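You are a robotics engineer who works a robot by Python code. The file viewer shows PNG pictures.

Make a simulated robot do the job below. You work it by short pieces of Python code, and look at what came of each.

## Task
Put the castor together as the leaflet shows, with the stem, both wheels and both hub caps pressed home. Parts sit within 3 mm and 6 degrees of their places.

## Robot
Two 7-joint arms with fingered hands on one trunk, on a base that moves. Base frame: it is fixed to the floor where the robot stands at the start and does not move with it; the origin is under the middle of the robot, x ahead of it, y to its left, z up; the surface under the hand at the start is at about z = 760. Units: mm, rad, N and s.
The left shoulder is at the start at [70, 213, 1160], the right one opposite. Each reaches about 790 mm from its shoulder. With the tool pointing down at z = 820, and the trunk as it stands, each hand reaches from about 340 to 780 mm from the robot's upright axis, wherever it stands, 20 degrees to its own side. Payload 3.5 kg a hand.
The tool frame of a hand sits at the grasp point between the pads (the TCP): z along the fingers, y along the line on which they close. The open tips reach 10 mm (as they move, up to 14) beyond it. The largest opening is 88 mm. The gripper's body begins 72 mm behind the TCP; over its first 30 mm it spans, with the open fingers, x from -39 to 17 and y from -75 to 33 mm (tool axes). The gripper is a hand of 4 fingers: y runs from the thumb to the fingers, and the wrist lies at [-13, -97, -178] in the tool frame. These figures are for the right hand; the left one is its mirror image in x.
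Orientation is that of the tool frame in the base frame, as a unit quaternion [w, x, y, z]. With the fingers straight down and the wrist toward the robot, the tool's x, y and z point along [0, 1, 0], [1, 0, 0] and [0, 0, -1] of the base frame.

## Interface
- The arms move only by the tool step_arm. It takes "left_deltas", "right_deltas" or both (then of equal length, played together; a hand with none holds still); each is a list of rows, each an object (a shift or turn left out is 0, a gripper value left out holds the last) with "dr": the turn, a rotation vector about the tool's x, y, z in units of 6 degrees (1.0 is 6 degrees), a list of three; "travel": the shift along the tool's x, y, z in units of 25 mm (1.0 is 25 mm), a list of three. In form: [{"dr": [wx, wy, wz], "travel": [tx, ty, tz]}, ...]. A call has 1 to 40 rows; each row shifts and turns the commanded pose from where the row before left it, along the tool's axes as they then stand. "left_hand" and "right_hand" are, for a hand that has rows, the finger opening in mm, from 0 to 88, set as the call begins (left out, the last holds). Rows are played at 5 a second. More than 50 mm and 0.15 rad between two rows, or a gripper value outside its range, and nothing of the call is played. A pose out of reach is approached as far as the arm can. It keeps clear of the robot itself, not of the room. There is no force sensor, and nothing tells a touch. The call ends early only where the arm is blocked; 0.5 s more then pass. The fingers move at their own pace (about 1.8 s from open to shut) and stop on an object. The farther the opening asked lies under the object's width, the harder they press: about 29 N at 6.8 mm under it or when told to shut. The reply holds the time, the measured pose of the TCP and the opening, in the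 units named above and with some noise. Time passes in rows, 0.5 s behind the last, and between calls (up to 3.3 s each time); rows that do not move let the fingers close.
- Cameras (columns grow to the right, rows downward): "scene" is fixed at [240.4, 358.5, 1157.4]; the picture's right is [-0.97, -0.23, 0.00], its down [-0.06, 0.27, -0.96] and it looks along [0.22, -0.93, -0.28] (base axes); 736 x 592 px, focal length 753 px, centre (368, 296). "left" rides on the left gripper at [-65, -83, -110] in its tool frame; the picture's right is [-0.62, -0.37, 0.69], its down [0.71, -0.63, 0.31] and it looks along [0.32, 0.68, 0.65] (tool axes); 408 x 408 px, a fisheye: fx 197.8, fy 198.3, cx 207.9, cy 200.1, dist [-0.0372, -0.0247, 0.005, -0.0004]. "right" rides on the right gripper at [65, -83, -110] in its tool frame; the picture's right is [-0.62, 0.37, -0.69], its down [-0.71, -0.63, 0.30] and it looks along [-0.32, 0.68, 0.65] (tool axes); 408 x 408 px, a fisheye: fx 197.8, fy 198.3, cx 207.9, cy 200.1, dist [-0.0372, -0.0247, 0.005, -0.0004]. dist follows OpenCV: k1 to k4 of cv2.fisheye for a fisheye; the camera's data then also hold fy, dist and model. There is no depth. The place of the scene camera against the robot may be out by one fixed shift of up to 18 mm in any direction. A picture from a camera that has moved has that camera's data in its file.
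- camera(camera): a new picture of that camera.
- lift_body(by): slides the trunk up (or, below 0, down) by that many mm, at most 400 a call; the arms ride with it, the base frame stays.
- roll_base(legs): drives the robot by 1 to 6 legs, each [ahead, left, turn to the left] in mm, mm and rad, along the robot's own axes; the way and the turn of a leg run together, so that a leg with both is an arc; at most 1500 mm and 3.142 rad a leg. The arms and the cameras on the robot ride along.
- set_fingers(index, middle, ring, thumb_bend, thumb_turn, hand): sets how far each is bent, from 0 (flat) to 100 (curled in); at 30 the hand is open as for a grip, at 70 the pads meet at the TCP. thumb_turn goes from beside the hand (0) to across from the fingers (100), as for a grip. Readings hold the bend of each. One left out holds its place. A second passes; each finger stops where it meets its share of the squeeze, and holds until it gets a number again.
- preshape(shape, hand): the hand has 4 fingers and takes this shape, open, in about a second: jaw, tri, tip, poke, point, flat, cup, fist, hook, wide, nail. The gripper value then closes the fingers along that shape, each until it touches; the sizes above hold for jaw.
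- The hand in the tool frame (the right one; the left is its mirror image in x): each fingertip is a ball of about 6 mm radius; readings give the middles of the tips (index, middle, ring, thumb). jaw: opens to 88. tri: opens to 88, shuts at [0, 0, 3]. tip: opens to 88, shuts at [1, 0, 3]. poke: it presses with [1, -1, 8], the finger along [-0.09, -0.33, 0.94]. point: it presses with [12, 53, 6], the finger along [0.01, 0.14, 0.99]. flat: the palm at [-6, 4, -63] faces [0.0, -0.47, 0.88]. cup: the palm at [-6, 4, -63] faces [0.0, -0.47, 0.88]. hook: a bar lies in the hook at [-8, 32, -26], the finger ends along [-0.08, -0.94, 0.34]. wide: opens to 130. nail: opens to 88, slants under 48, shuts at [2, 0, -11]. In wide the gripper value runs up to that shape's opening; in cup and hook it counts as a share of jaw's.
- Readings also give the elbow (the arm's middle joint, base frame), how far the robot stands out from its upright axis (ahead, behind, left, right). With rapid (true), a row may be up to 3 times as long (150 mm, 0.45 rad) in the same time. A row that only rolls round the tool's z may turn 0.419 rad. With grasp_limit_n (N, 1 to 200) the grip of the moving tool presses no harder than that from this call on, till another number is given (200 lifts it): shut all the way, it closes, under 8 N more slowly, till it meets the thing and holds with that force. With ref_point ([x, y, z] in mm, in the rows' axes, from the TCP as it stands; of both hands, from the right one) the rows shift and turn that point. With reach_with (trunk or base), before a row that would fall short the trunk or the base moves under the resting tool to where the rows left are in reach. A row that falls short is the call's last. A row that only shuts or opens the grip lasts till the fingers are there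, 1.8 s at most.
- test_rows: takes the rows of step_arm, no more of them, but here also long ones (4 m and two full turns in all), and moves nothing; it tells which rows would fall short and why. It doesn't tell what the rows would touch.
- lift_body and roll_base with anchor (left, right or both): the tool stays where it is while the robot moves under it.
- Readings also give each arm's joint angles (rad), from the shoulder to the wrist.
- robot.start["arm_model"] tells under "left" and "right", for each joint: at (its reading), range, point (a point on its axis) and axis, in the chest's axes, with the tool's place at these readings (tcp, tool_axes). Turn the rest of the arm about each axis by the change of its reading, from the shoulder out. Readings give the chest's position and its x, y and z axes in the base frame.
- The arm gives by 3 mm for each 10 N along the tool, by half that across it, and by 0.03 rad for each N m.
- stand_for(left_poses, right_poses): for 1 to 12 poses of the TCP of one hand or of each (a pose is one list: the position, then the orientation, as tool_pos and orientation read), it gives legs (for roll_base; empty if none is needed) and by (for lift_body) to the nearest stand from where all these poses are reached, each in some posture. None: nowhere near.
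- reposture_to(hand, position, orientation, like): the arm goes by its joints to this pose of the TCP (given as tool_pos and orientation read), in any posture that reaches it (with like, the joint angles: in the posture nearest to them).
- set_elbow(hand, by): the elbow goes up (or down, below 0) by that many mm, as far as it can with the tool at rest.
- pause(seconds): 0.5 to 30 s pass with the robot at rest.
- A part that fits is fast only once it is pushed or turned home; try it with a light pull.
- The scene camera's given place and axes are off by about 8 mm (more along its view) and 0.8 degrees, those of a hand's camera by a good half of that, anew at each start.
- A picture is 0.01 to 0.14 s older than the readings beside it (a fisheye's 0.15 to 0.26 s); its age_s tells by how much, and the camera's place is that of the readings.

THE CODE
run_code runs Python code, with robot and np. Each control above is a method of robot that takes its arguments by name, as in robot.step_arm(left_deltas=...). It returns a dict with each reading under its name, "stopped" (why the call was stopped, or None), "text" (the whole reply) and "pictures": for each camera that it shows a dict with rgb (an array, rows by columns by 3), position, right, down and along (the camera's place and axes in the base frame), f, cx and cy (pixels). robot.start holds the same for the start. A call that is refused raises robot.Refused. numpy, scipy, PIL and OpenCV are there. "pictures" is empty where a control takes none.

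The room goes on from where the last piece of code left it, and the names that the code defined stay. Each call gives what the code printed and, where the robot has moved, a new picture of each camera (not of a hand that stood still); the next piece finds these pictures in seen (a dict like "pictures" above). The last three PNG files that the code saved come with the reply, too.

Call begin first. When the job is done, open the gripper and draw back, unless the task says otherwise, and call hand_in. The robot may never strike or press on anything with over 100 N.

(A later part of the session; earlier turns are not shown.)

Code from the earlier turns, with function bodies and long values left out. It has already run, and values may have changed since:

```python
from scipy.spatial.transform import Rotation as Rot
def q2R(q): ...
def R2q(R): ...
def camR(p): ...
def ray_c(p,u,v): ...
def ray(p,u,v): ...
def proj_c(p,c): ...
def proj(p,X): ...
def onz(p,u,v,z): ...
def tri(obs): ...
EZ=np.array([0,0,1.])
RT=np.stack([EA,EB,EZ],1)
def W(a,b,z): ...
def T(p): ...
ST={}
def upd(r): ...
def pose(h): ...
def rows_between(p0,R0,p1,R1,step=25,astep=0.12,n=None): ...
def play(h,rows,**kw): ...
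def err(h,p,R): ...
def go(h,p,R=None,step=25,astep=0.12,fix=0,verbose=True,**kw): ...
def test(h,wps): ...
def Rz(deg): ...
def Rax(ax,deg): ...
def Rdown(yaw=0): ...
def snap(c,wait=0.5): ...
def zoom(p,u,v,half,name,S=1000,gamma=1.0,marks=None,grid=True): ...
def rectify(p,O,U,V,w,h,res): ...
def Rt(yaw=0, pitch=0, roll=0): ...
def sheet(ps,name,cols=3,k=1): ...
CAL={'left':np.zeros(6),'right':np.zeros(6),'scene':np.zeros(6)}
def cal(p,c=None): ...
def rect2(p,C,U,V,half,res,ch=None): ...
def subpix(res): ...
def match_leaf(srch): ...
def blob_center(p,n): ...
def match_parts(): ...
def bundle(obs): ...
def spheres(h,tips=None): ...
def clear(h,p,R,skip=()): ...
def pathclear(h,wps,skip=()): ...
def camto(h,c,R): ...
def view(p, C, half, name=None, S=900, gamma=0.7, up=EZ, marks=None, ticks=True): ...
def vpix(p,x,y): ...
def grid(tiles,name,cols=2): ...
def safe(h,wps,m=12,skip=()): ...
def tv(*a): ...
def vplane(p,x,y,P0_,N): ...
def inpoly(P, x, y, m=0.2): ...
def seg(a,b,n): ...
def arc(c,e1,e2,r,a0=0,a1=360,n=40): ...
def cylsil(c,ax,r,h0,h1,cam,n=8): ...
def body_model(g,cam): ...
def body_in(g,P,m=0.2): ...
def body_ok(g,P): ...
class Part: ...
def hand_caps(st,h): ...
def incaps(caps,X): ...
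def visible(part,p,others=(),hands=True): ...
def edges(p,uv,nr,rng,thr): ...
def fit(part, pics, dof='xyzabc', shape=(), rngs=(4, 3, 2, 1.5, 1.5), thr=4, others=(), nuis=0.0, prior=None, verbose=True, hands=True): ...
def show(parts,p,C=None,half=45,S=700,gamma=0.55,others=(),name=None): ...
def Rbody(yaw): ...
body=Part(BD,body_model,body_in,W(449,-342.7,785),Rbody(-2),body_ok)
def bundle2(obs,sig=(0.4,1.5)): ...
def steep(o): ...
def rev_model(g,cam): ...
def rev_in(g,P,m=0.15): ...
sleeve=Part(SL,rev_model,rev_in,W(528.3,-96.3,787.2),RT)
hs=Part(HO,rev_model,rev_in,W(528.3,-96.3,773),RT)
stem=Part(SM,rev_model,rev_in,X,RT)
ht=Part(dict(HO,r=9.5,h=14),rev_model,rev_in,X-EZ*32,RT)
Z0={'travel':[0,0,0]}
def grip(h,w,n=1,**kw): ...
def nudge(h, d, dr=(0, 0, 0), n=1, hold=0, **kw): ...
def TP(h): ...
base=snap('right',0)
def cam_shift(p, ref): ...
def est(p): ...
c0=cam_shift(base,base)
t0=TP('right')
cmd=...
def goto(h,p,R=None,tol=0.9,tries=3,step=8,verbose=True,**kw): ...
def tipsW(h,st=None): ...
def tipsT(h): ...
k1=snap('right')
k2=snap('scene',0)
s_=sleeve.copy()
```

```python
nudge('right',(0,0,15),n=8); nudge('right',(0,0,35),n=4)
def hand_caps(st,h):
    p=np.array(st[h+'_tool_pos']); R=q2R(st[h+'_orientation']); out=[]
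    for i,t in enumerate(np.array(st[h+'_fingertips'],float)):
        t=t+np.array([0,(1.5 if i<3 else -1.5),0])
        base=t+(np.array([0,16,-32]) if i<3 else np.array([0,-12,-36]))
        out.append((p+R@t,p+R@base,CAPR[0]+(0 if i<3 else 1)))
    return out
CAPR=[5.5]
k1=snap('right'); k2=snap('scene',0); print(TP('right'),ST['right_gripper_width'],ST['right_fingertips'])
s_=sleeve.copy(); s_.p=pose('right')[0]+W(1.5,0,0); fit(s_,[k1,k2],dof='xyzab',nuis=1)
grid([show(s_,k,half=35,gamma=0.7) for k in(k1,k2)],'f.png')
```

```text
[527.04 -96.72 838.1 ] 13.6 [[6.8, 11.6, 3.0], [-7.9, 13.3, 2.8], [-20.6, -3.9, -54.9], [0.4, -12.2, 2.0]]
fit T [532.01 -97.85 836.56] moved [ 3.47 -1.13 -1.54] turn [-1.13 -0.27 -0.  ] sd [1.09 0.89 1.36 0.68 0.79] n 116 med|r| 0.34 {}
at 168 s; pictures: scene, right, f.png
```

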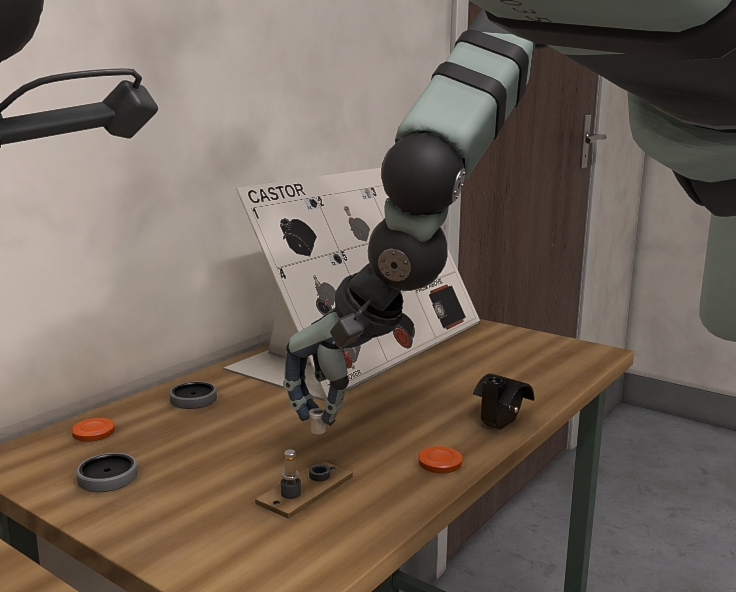

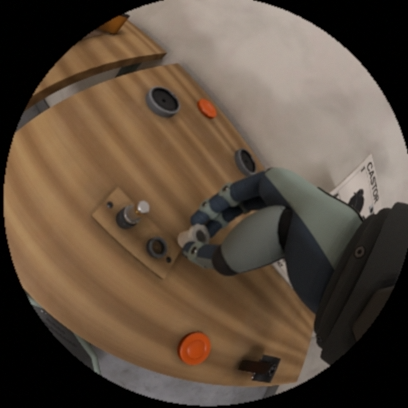

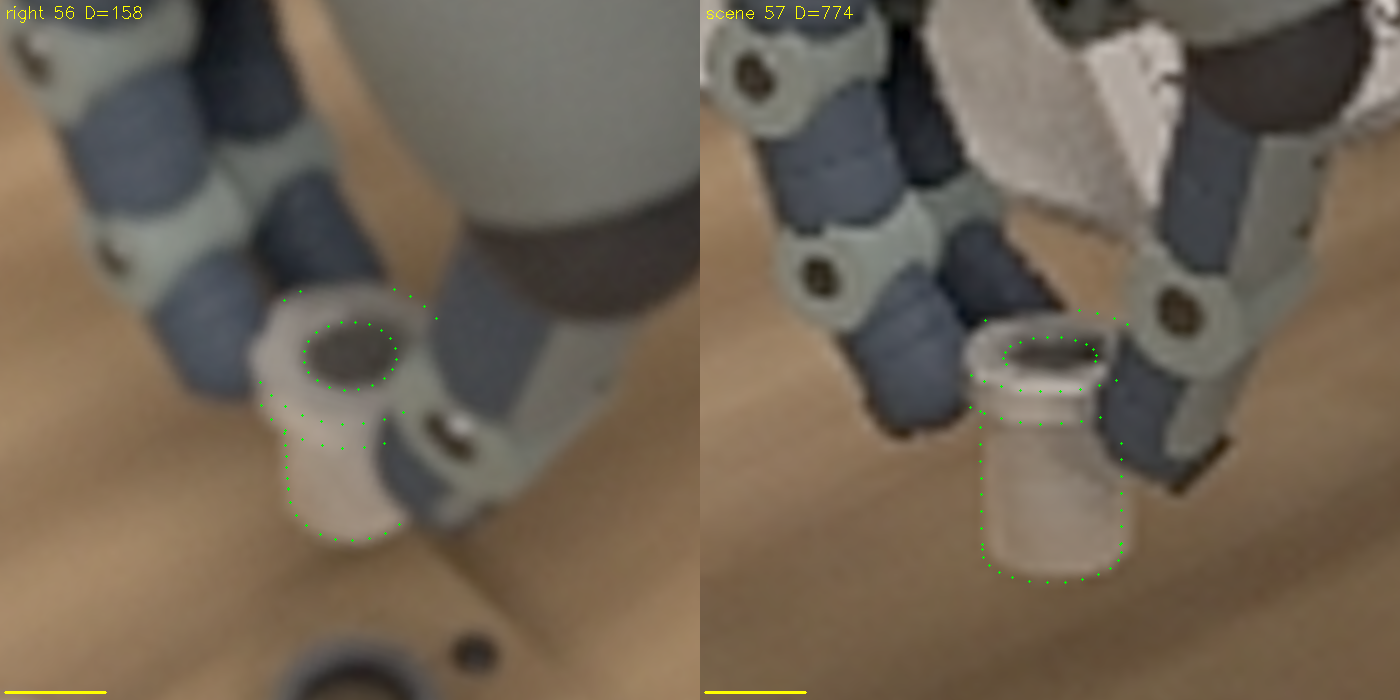

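```python
def handgap(pl,Rl,pr,Rr):
    A=[(pl+Rl@c,r) for c,r in spheres('left')]; B=[(pr+Rr@c,r) for c,r in spheres('right')]
    return min((round(float(np.linalg.norm(a-b)-r-s),1),i,j) for i,(a,r) in enumerate(A) for j,(b,s) in enumerate(B))
def gap_path(h,wps):
    o='left' if h=='right' else 'right'; p0,R0=pose(h); out=[]
    for p,R in wps:
        rv=Rot.from_matrix(R0.T@R).as_rotvec(); g=[]
        for t in np.linspace(0,1,10):
            a=(p0+(p-p0)*t,R0@Rot.from_rotvec(rv*t).as_matrix()); g.append(handgap(*a,*pose(o)) if h=='left' else handgap(*pose(o),*a))
        out.append(min(g)); p0,R0=p,R
    return out
def safe(h,wps,m=12,skip=(),mh=12):
    pc=pathclear(h,wps,skip); gp=gap_path(h,wps); tt=test(h,wps); ok='every row' in tt and min(pc)[0]>m and min(gp)[0]>mh
    print('OK' if ok else 'NOT OK',[T(w[0]) for w in wps],pc,gp,tt.split('\n')[0])
    return ok
def run(h,wps,step=20,**kw):
    p0,R0=pose(h); rows=[]
    for p,R in wps: rows+=rows_between(p0,R0,np.array(p,float),R,step,0.1); p0,R0=np.array(p,float),R
    r=play(h,rows,**kw); e,a=err(h,p0,R0); print(h,'at T',TP(h),'err',T(e),T(a),'w',ST[h+'_gripper_width'],'j',ST[h+'_joint angles'],'elbow',T(ST[h+'_elbow'])); return r
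INH=[k1,k2]
sock=body.p+body.R@np.array([body.g['so'],0,body.g['rt']]); print(T(sock))
wps=[(W(527,-120,885),Rt(0)),(W(500,-250,890),Rt(30)),(sock+EZ*55,Rt(55))]
if safe('right',wps): run('right',wps)
upd(robot.preshape(shape='tri',hand='left')); grip('left',10)
wl=[(W(560,0,960),Rt(-20,10)),camto('left',W(410,-190,900),Rt(-40,28)),camto('left',W(415,-222,872),Rt(-45,30))]
safe('left',wl)
```

```text
[ 449.3  -321.81  821.24]
OK [array([ 527., -120.,  885.]), array([ 500., -250.,  890.]), array([ 449.3 , -321.81,  876.24])] [(13.1, 'holder', 0), (60.0, 'holder', 0), (44.2, 'body', 0)] [(226.9, 15, 15), (226.9, 15, 15), (394.9, 15, 15)] every row is in reach
right at T [ 449.03 -321.62  874.5 ] err [ 0.27 -0.19  1.74] [-0.23  0.02  0.01] w 13.0 j [2.264, 0.939, 0.335, 2.213, 0.185, 0.065, -1.538] elbow [ 273.05 -577.38 1259.7 ]
left ask 10 width 10.1 tips [[-6.2, 5.5, 2.3], [7.9, 5.8, 1.5], [21.3, -6.2, -47.8], [-1.2, -3.1, -1.3]] [71.0, 71.0, 96.0, 78.0, 100.0]
OK [array([560.,   0., 960.]), array([ 547.48, -220.51,  841.84]), array([ 550.68, -265.76,  818.24])] [(141.2, 'holder', 0), (59.1, 'holder', 10), (50.8, 'table', 3)] [(256.7, 15, 5), (59.2, 5, 6), (29.2, 5, 8)] every row is in reach
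at 174 s; pictures: scene, right, left
```

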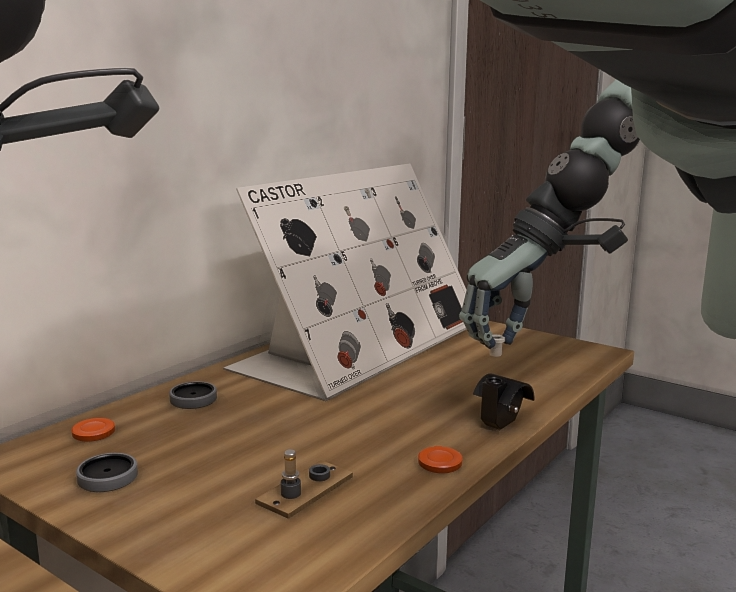

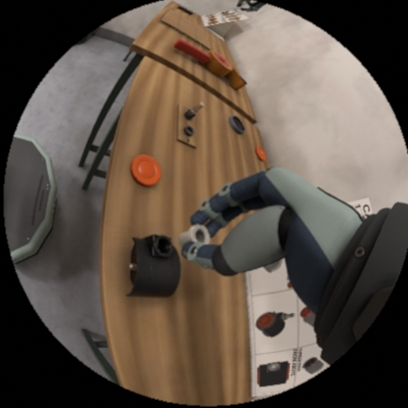

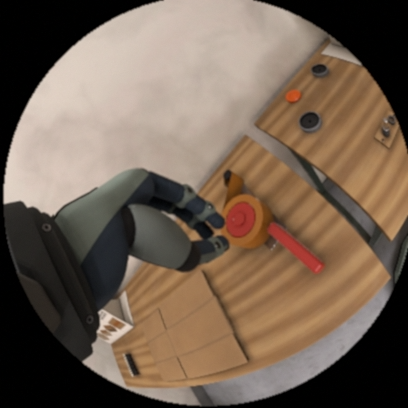

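```python
k3=snap('scene'); INH.append(k3)
run('left',wl,step=15)
kl=snap('left'); kr=snap('right',0); ks=snap('scene',0)
def retool(p,h):
    # re-express picture p as if hand h (with what it holds) stood at its present pose
    p0,R0=np.array(p['st'][h+'_tool_pos']),q2R(p['st'][h+'_orientation']); p1,R1=pose(h); D=R1@R0.T
    q=dict(p); q['position']=p1+D@(np.array(p['position'])-p0)
    for k in('right','down','along'): q[k]=D@p[k]
    q['st']=dict(ST); return q
sl=sleeve.copy(); sl.p=pose('right')[0]+pose('right')[1]@np.array([-0.5,3,0.5])
fit(sl,[kl,kr,ks]+[retool(p,'right') for p in INH],dof='xyzab',shape=['L'],nuis=1)
print('in tool',pose('right')[1].T@(sl.p-pose('right')[0]))
bb=body.copy(); fit(bb,[kl,kr,ks,k3],dof='xyzc',nuis=1,others=[sl])
grid([show([sl,bb],k,C=sock+EZ*15,half=55) for k in(kl,kr,ks,k3)],'f.png')
```

```text
left at T [ 547.6  -264.03  817.9 ] err [ 3.08 -1.72  0.34] [ 0.16 -0.24 -0.31] w 12.4 j [1.548, 0.016, 0.691, 1.58, -0.372, 0.71, -1.243] elbow [ 405.34   69.82 1130.9 ]
fit T [ 451.21 -322.41  874.59] moved [-0.02 -0.28  0.78] turn [-0.45 -0.03 -0.  ] sd [0.36 0.34 0.36 0.45 0.45] n 360 med|r| 0.22 {'L': np.float64(21.66)}
in tool [-0.64  2.76 -0.28]
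fit T [ 448.5  -342.12  782.63] moved [0.22 0.54 0.42] turn [0.   0.   0.19] sd [0.36 0.37 0.36 0.13] n 982 med|r| 0.26 {}
at 185 s; pictures: scene, left, f.png
```

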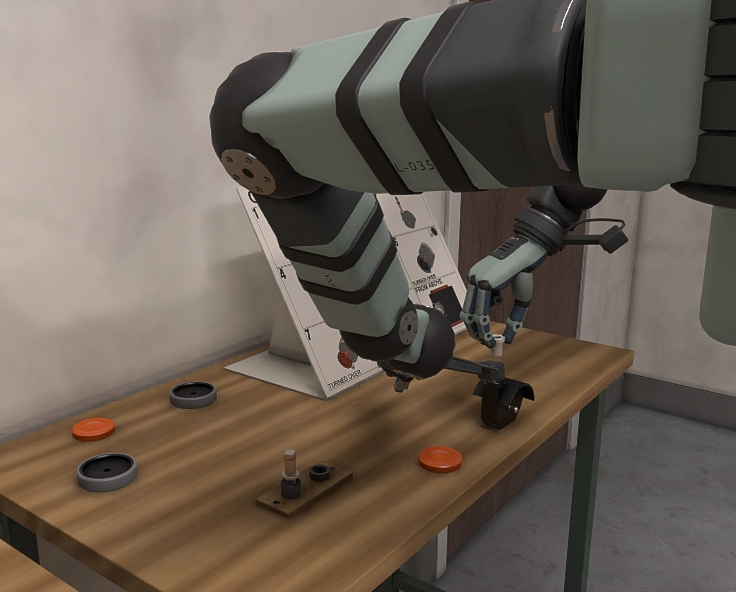

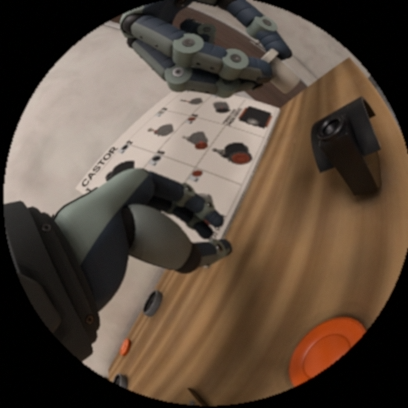

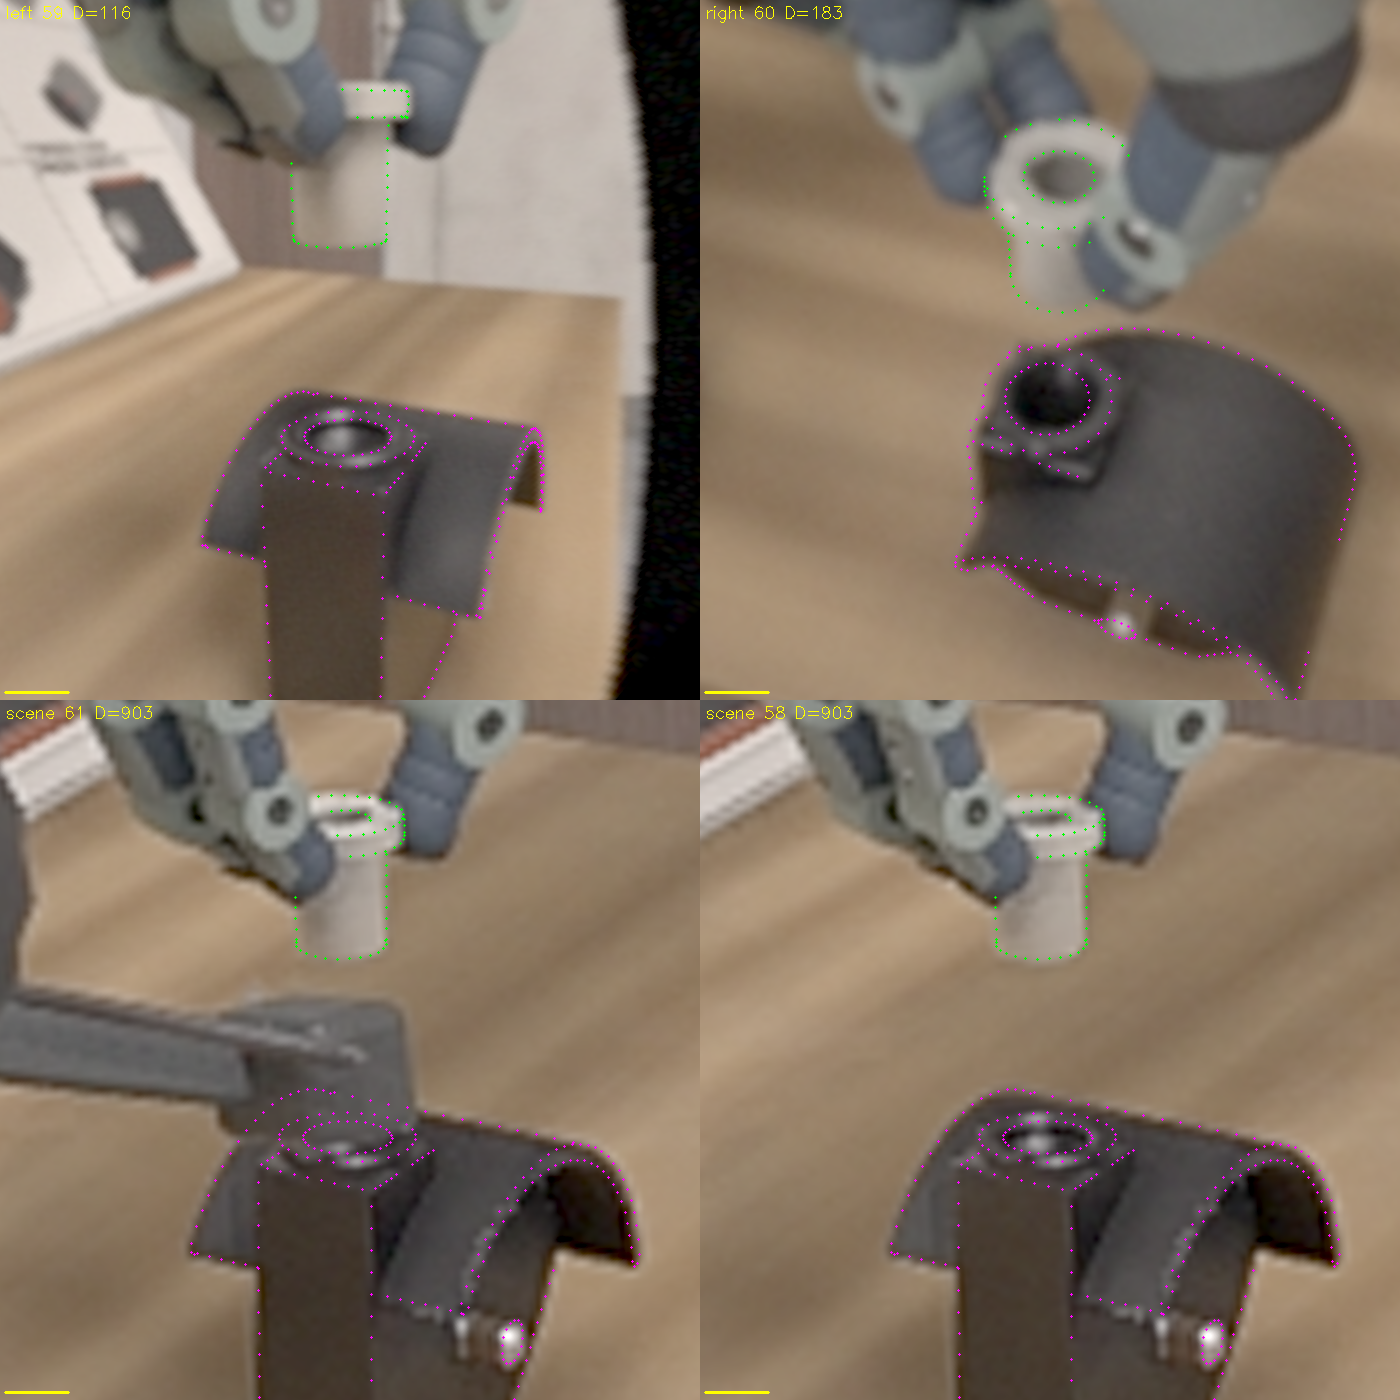

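```python
def fixed(p):
    q=dict(p); c=cal(p,CAL[p['cam']]+p['_nz']); 
    # store so that cal(q) gives the refined camera
    c0=CAL[p['cam']]; R2=np.stack([c['right'],c['down'],c['along']],1); R=R2@Rot.from_rotvec(c0[3:]/1000).as_matrix().T
    q['right'],q['down'],q['along']=R.T; q['position']=c['position']-R@c0[:3]; return q
def attach(part,h):
    p,R=pose(h); return (R.T@(part.p-p),R.T@part.R)
def carried(part,h,att):
    p,R=pose(h); part.p=p+R@att[0]; part.R=R@att[1]; return part
def rel(held,tgt,pics,tdof='xyc',hdof='xyzab',oth=(),rngs=(3,2,1.5,1.5),verbose=True):
    fit(tgt,pics,dof=tdof,nuis=1,others=[held]+list(oth),verbose=verbose,rngs=rngs); qs=[fixed(p) for p in pics]
    fit(held,qs,dof=hdof,others=[tgt]+list(oth),verbose=verbose,rngs=rngs); return qs
def sockp(b): return b.p+b.R@np.array([b.g['so'],0,b.g['rt']])
att=attach(sl,'right'); body.p[:]=bb.p; body.R=bb.R.copy(); body.p[2]=782.4
bot=sl.p-sl.R[:,2]*sl.g['L']
goto('right',pose('right')[0]+(sockp(body)+EZ*3.5-bot),step=6)
def sleeve_check():
    global qs
    kl=snap('left'); kr=snap('right',0); carried(sl,'right',att)
    qs=rel(sl,body,[kl,kr]); bot=sl.p-sl.R[:,2]*sl.g['L']
    print('bottom - socket',T(bot-sockp(body)),'axis',T(sl.R[:,2]),'TCP',TP('right'))
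    grid([show([sl,body],k,C=sockp(body),half=35) for k in qs],'f.png'); return T(bot-sockp(body))
e=sleeve_check()
```

```text
right at T [ 447.14 -322.54  846.9 ] err [ 0.19 -0.46 -0.6 ] [-0.2   0.25 -0.26] w 15.1 j [2.171, 0.932, 0.333, 2.189, 0.119, 0.098, -1.595]
fit T [ 448.63 -341.72  782.4 ] moved [0.12 0.41 0.  ] turn [0.  0.  0.1] sd [0.36 0.37 0.16] n 393 med|r| 0.26 {}
fit T [ 448.81 -320.59  846.64] moved [-0.45 -0.18 -0.57] turn [-1.57 -1.18 -0.  ] sd [0.11 0.12 0.08 0.54 0.44] n 125 med|r| 0.18 {}
bottom - socket [-0.14 -0.42  3.57] axis [-0.03  0.03  1.  ] TCP [ 447.16 -322.31  846.9 ]
at 189 s; pictures: scene, right, f.png
```

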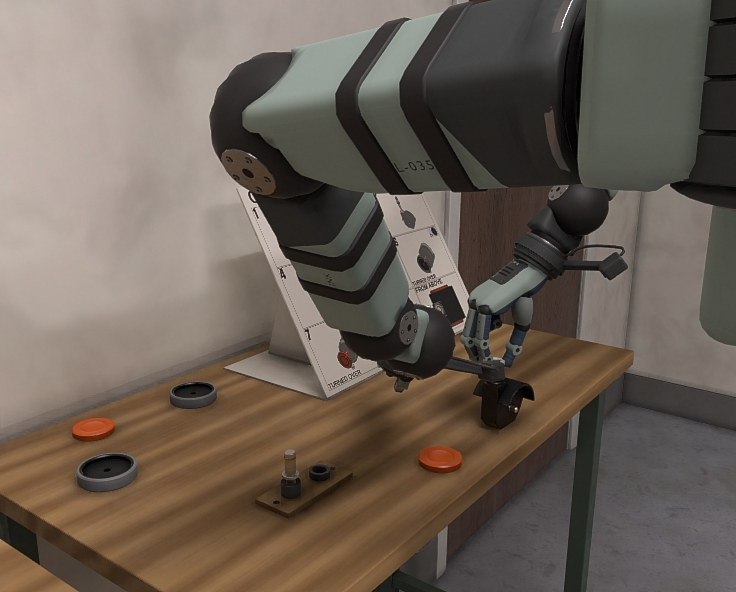

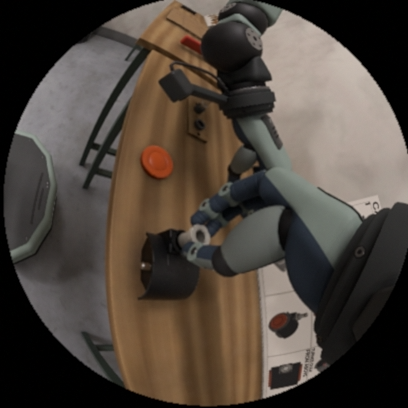

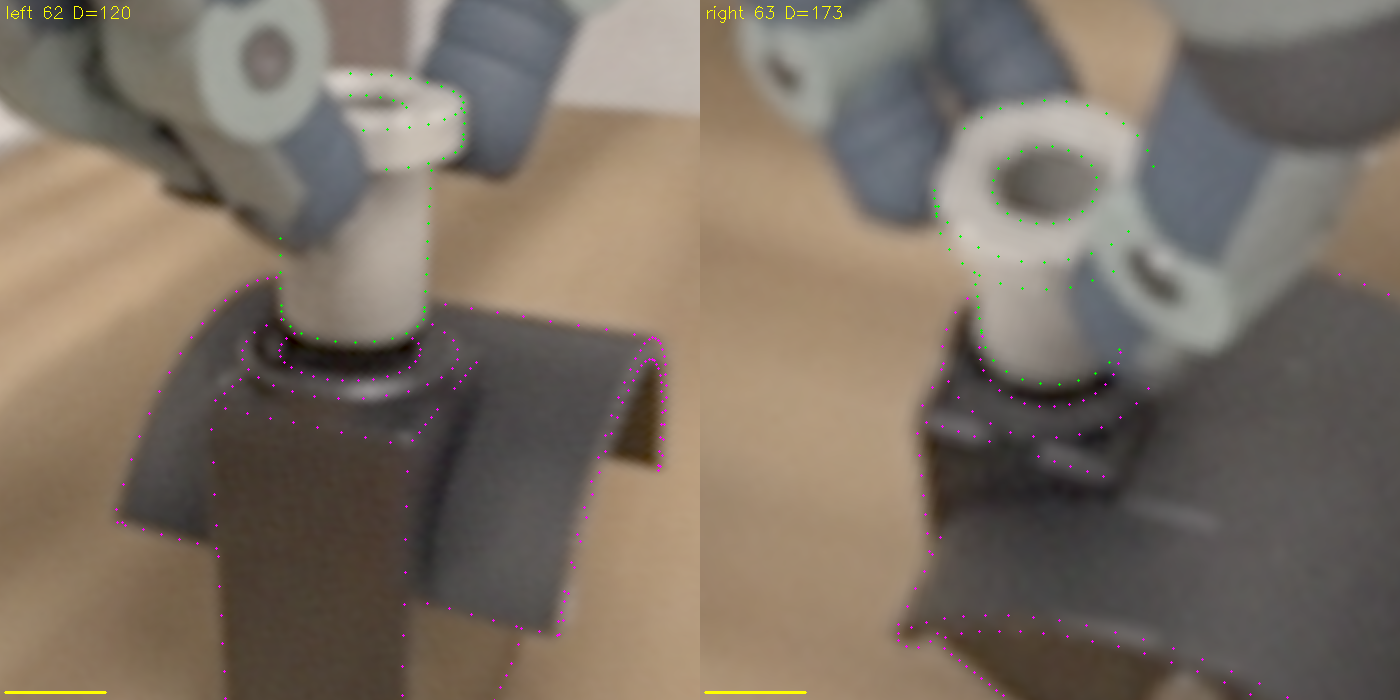

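```python
nudge('right',(0,0,-8),n=8,hold=1)
e=sleeve_check()
```

```text
fit T [ 448.22 -341.7   782.4 ] moved [-0.41  0.02  0.  ] turn [0.   0.   0.63] sd [0.36 0.38 0.17] n 348 med|r| 0.28 {}
fit T [ 448.32 -320.11  839.23] moved [-1.63 -0.11  0.72] turn [-1.39 -2.32  0.01] sd [0.12 0.13 0.09 0.73 0.76] n 94 med|r| 0.25 {}
bottom - socket [ 0.45  0.11 -3.83] axis [-0.05  0.03  1.  ] TCP [ 447.85 -321.91  838.2 ]
at 191 s; pictures: scene, right, f.png
```

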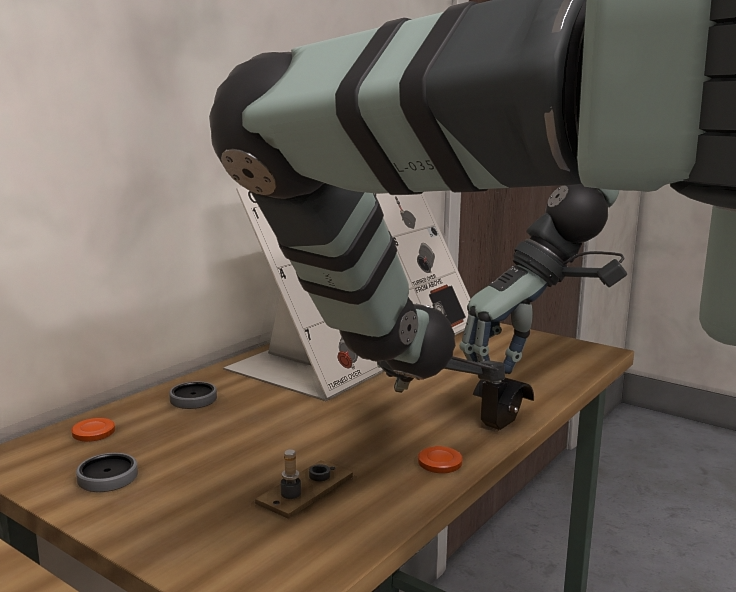

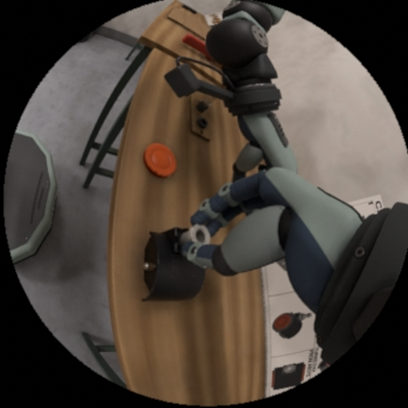

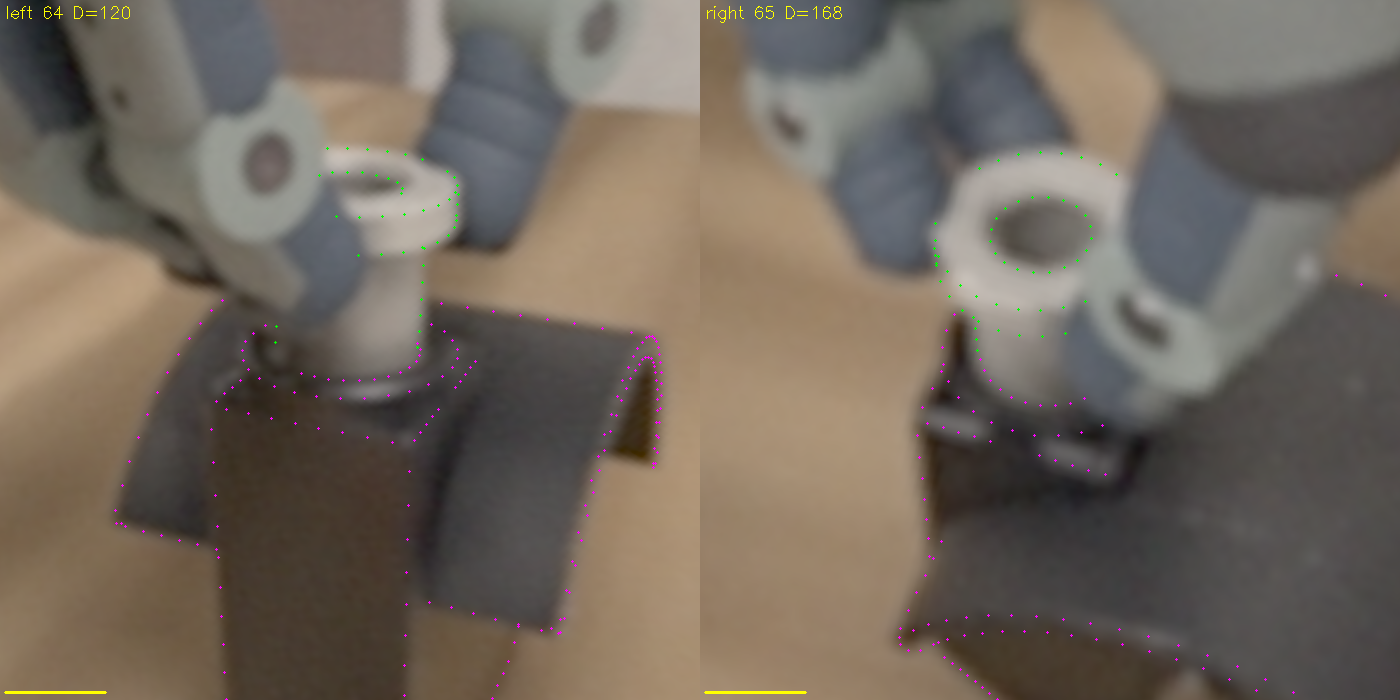

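```python
att=attach(sl,'right')
nudge('right',(0.5,-0.4,-5),n=6,hold=1)
e=sleeve_check()
```

```text
fit T [ 448.79 -341.85  782.4 ] moved [ 0.57 -0.15  0.  ] turn [ 0.    0.   -0.98] sd [0.36 0.38 0.17] n 323 med|r| 0.30 {}
fit T [ 449.45 -321.15  833.61] moved [ 1.54 -0.98 -1.52] turn [0.49 0.81 0.01] sd [0.11 0.13 0.1  0.8  0.86] n 81 med|r| 0.17 {}
bottom - socket [ 0.34 -0.59 -9.46] axis [-0.03  0.02  1.  ] TCP [ 447.45 -321.97  834.1 ]
at 193 s; pictures: scene, right, f.png
```

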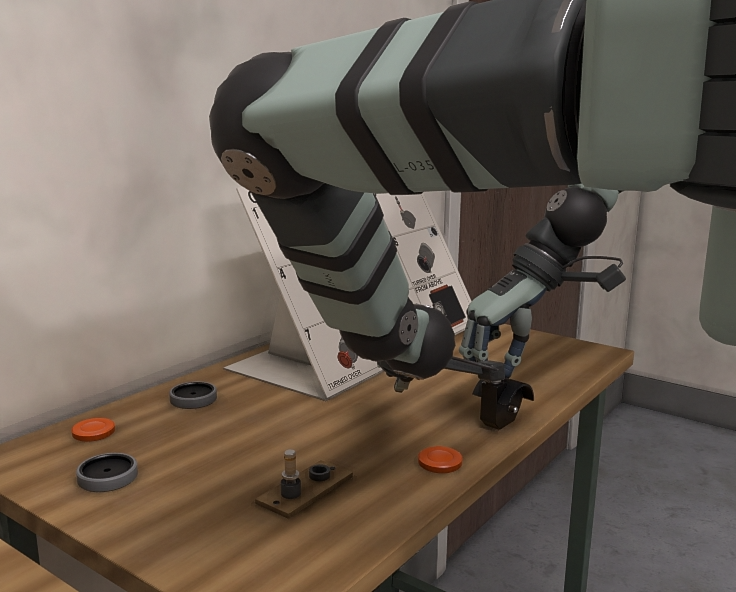

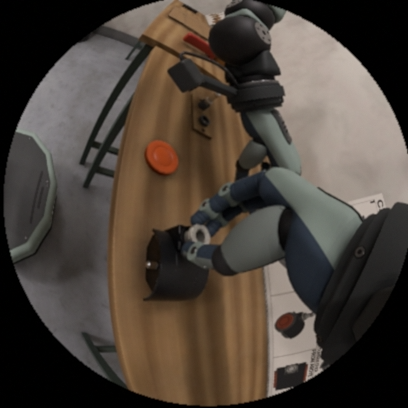

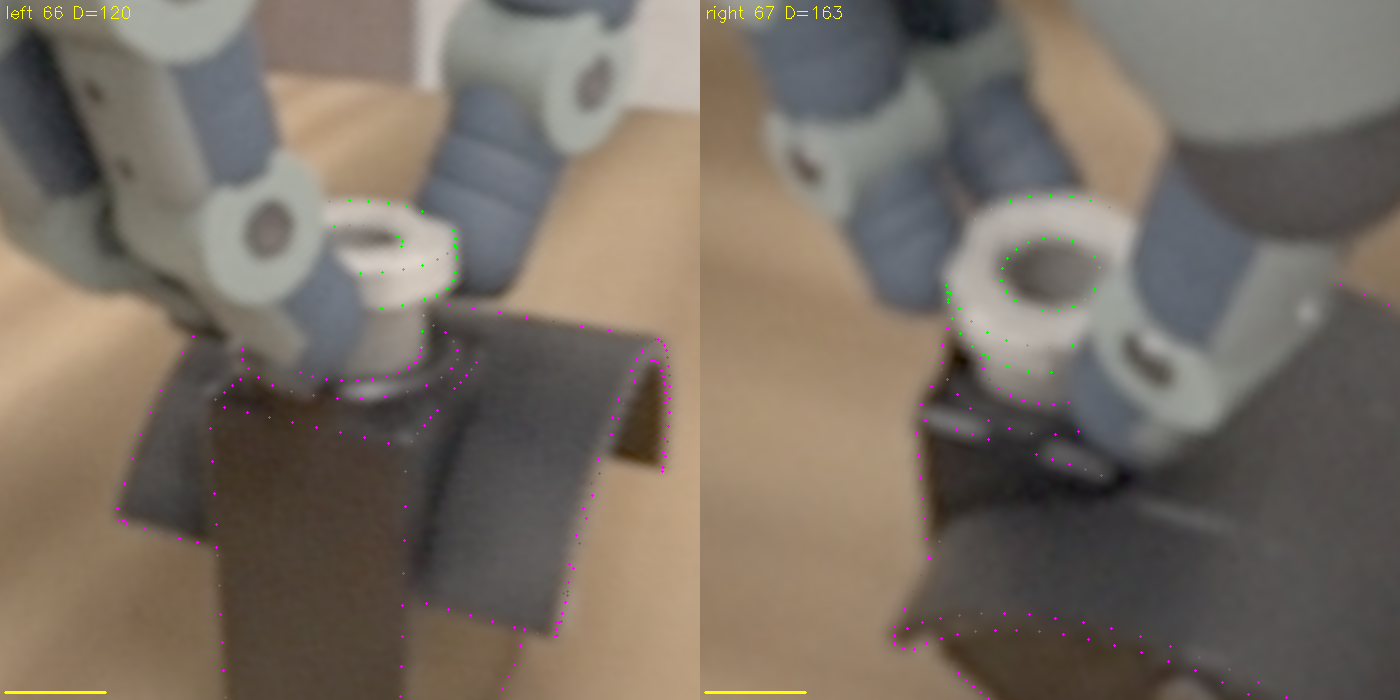

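```python
nudge('right',(0,0,-3),n=4,hold=1)
grip('right',32,n=4)
nudge('right',(0,0,35),n=5)
kl=snap('left'); kr=snap('right',0)
sl.p=sockp(body)+EZ*3.5; sl.R=RT.copy(); qs=rel(sl,body,[kl,kr],rngs=(5,3,2,1.5))
print('flange top above ring',T(sl.p-sockp(body)))
grid([show([sl,body],k,C=sockp(body),half=35) for k in qs],'f.png')
```

```text
right ask 32 width 32.2 tips [[7.5, 21.6, 3.8], [-6.7, 21.6, 3.3], [-21.1, -6.4, -47.3], [-0.2, -22.6, 3.4]] [56.0, 55.0, 95.0, 56.0, 100.0]
fit T [ 448.85 -341.45  782.4 ] moved [0.06 0.4  0.  ] turn [ 0.   0.  -0.1] sd [0.37 0.38 0.18] n 334 med|r| 0.28 {}
fit T [ 449.92 -320.82  825.9 ] moved [0.09 0.18 0.96] turn [-1.84 -1.71  0.  ] sd [0.09 0.1  0.08 0.58 0.75] n 131 med|r| 0.18 {}
flange top above ring [-0.01 -0.21  4.46]
at 198 s; pictures: scene, right, f.png
```

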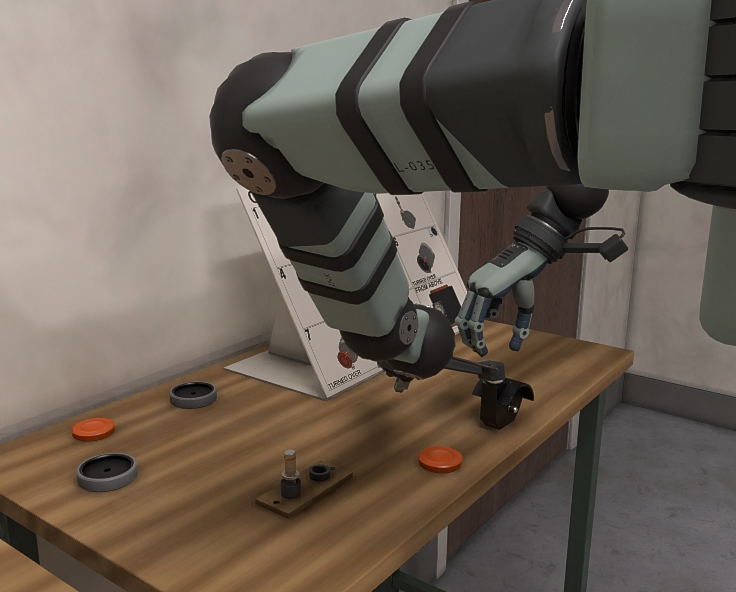

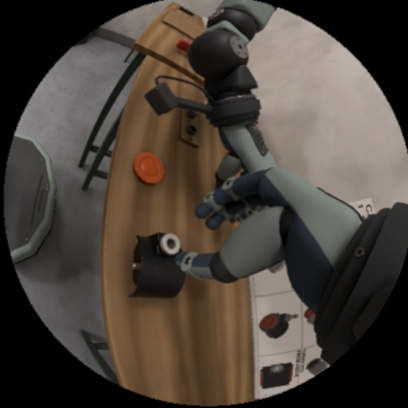

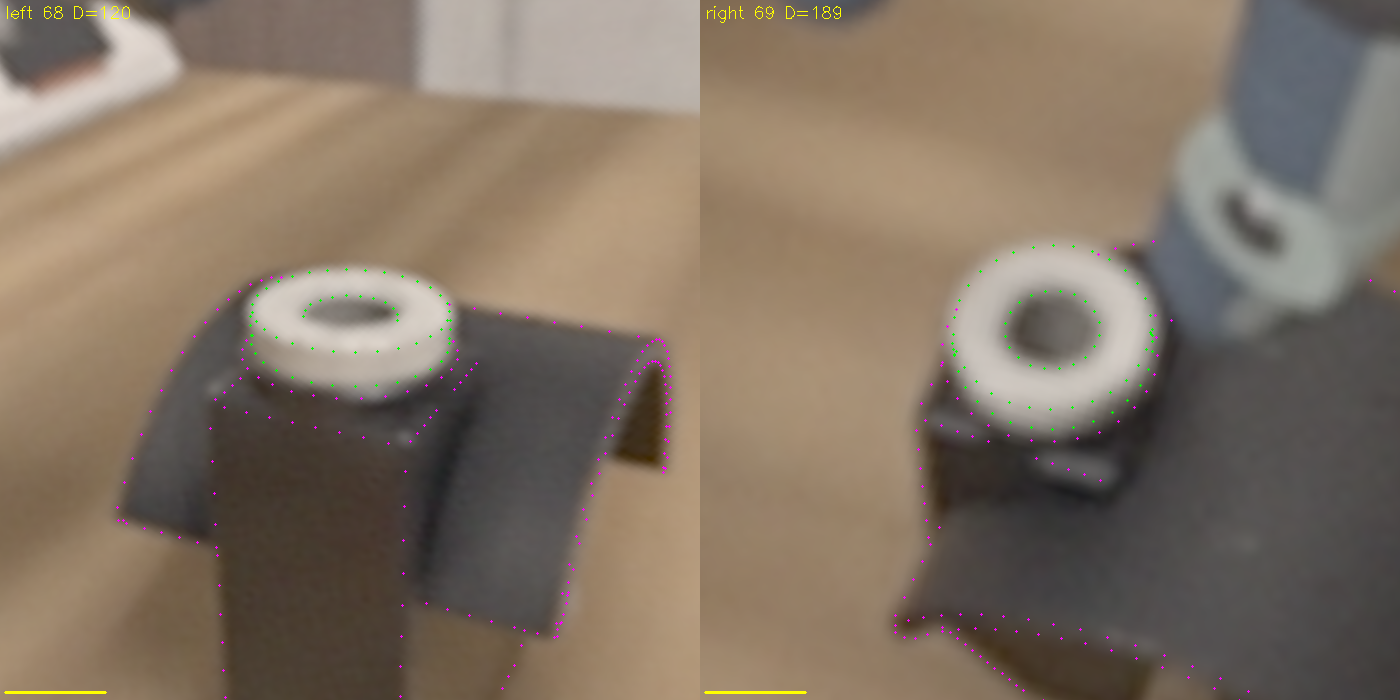

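```python
WL_VIEW=list(wl)
run('left',[wl[1],wl[0],(W(540,200,1000),Rt(-10,5))])
wps=[(sockp(body)+EZ*70,Rt(55)),(W(500,-200,890),Rt(20)),(W(526,-52.3,860),Rt(0))]
if safe('right',wps):
    run('right',wps,right_hand=26)
    goto('right',W(526,-52.3,830),Rt(0))
    kr=snap('right'); ks=snap('scene',0); st_=stem.copy(); fit(st_,[kr,ks],dof='xy',others=[ht],nuis=1)
    grid([show([st_,ht],k,half=40,gamma=0.8) for k in(kr,ks)],'f.png')
```

```text
left at T [ 545.37  198.73 1001.3 ] err [-5.37  1.27 -1.3 ] [-0.18  0.38  0.02] w 12.4 j [2.583, 1.183, 0.557, 2.021, 0.752, 0.108, -1.019] elbow [ 194.33  350.45 1255.5 ]
OK [array([ 449.93, -320.61,  891.43]), array([ 500., -200.,  890.]), array([526. , -52.3, 860. ])] [(34.6, 'body', 0), (58.6, 'body', 0), (34.2, 'holder', 0)] [(428.1, 15, 4), (285.1, 15, 15), (138.2, 15, 15)] every row is in reach
right at T [525.66 -51.04 859.1 ] err [ 0.34 -1.26  0.9 ] [ 0.19 -0.13 -0.04] w 27.3 j [1.906, -0.281, 0.929, 1.576, 1.026, 0.3, 0.309] elbow [ 378.92 -233.13 1237.5 ]
right at T [526.82 -52.72 830.4 ] err [-0.82  0.42 -0.4 ] [-0.13  0.22 -0.04] w 27.3 j [1.796, -0.269, 0.923, 1.529, 1.03, 0.387, 0.269]
fit T [526.73 -51.83 811.38] moved [-0.73  0.45  0.  ] turn [0. 0. 0.] sd [0.61 0.58] n 157 med|r| 0.33 {}
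at 213 s; pictures: scene, right, left, f.png
```

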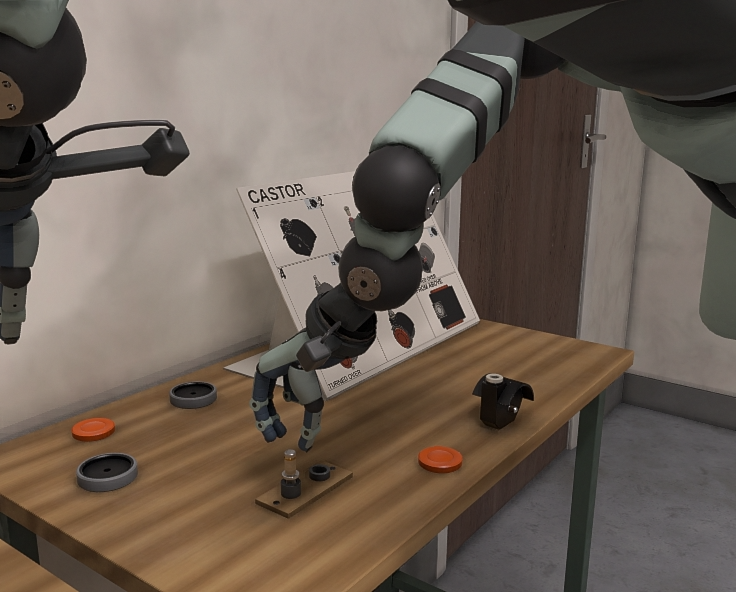

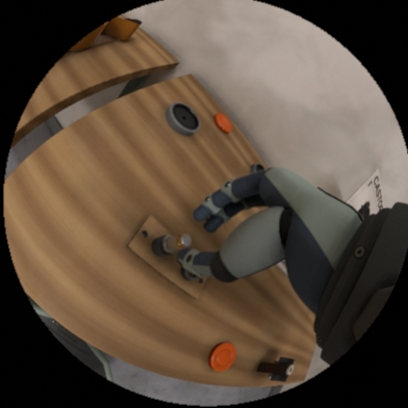

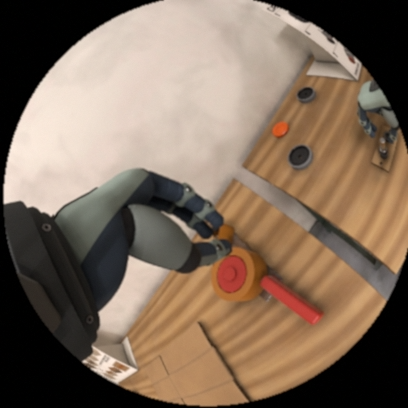

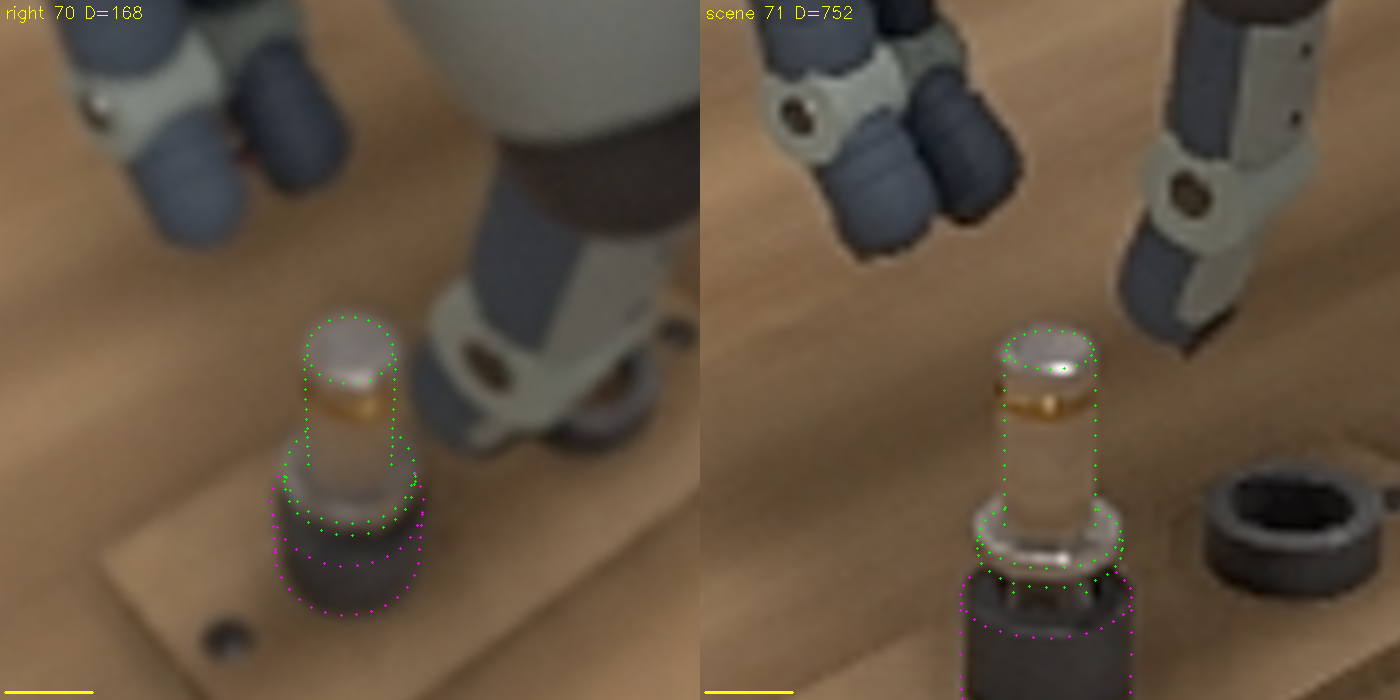

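```python
goto('right',W(525.3,-51.9,803),Rt(0),step=4)
grip('right',0,n=10,grasp_limit_n=7)
kr=snap('right'); ks=snap('scene',0); st_=stem.copy(); fit(st_,[kr,ks],dof='xyab',others=[ht],nuis=1)
grid([show([st_,ht],k,half=40,gamma=0.8) for k in(kr,ks)],'f.png')
```

```text
right at T [524.73 -51.66 802.1 ] err [ 0.57 -0.24  0.9 ] [-0.03 -0.25 -0.04] w 27.3 j [1.716, -0.272, 0.916, 1.473, 1.026, 0.431, 0.225]
right ask 0 width 4.5 tips [[6.7, 5.1, 2.3], [-6.7, 6.8, 3.9], [-20.3, -4.4, -53.7], [0.2, -10.0, 1.6]] [70.0, 69.0, 100.0, 66.0, 100.0]
fit T [527.76 -52.21 811.38] moved [0.31 0.08 0.  ] turn [-3.09 -3.85 -0.03] sd [0.67 0.62 0.77 0.95] n 92 med|r| 0.31 {}
at 221 s; pictures: scene, right, f.png
```

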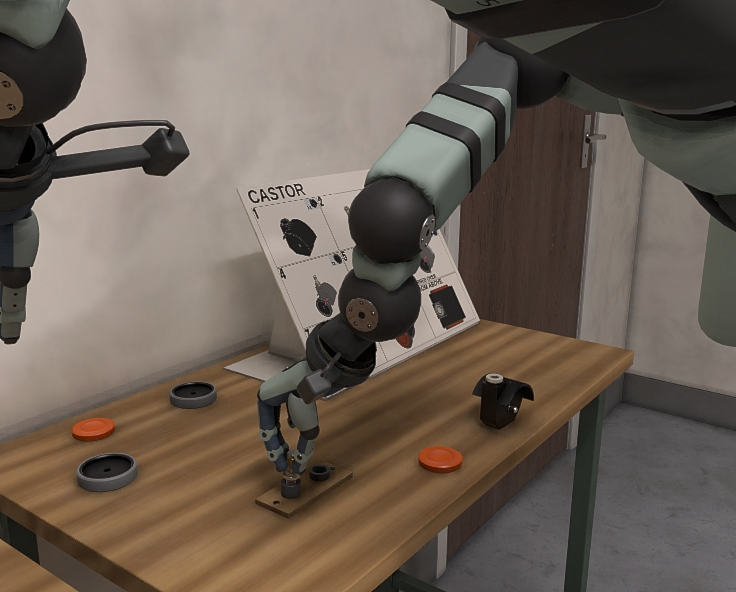

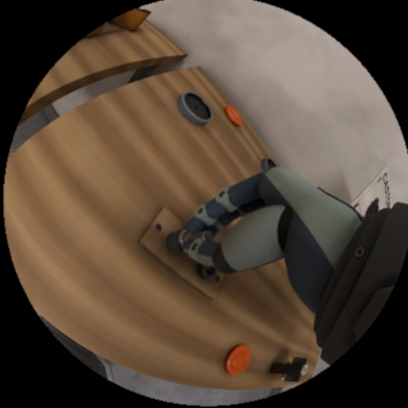

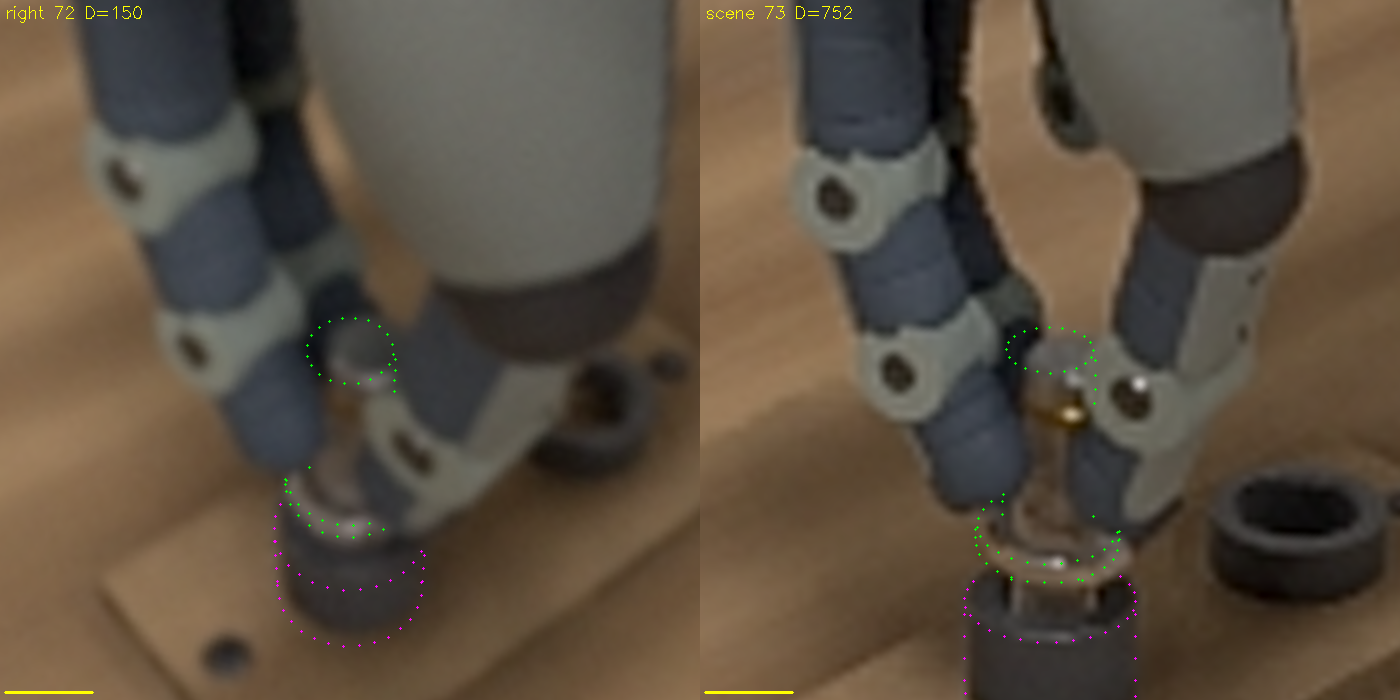

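```python
grip('right',22,n=3)
goto('right',W(526.9,-52.0,803),Rt(0),step=4,tol=0.7)
grip('right',0,n=10,grasp_limit_n=7)
kr=snap('right'); ks=snap('scene',0)
grid([show([stem,ht],k,half=40,gamma=0.8) for k in(kr,ks)],'f.png')
```

```text
right ask 22 width 21.8 tips [[7.1, 17.3, 2.4], [-6.5, 17.6, 4.6], [-21.0, -5.9, -47.3], [0.0, -18.0, 2.8]] [60.0, 59.0, 95.0, 61.0, 100.0]
right at T [527.14 -50.95 802.7 ] err [-0.24 -1.05  0.3 ] [ 0.1  -0.06 -0.04] w 21.8 j [1.688, -0.255, 0.942, 1.459, 1.044, 0.456, 0.194]
right ask 0 width 3.3 tips [[7.2, 5.3, 2.8], [-8.1, 8.5, 2.8], [-20.5, -3.1, -52.9], [0.2, -8.7, 1.8]] [69.0, 68.0, 100.0, 68.0, 100.0]
at 229 s; pictures: scene, f.png
```

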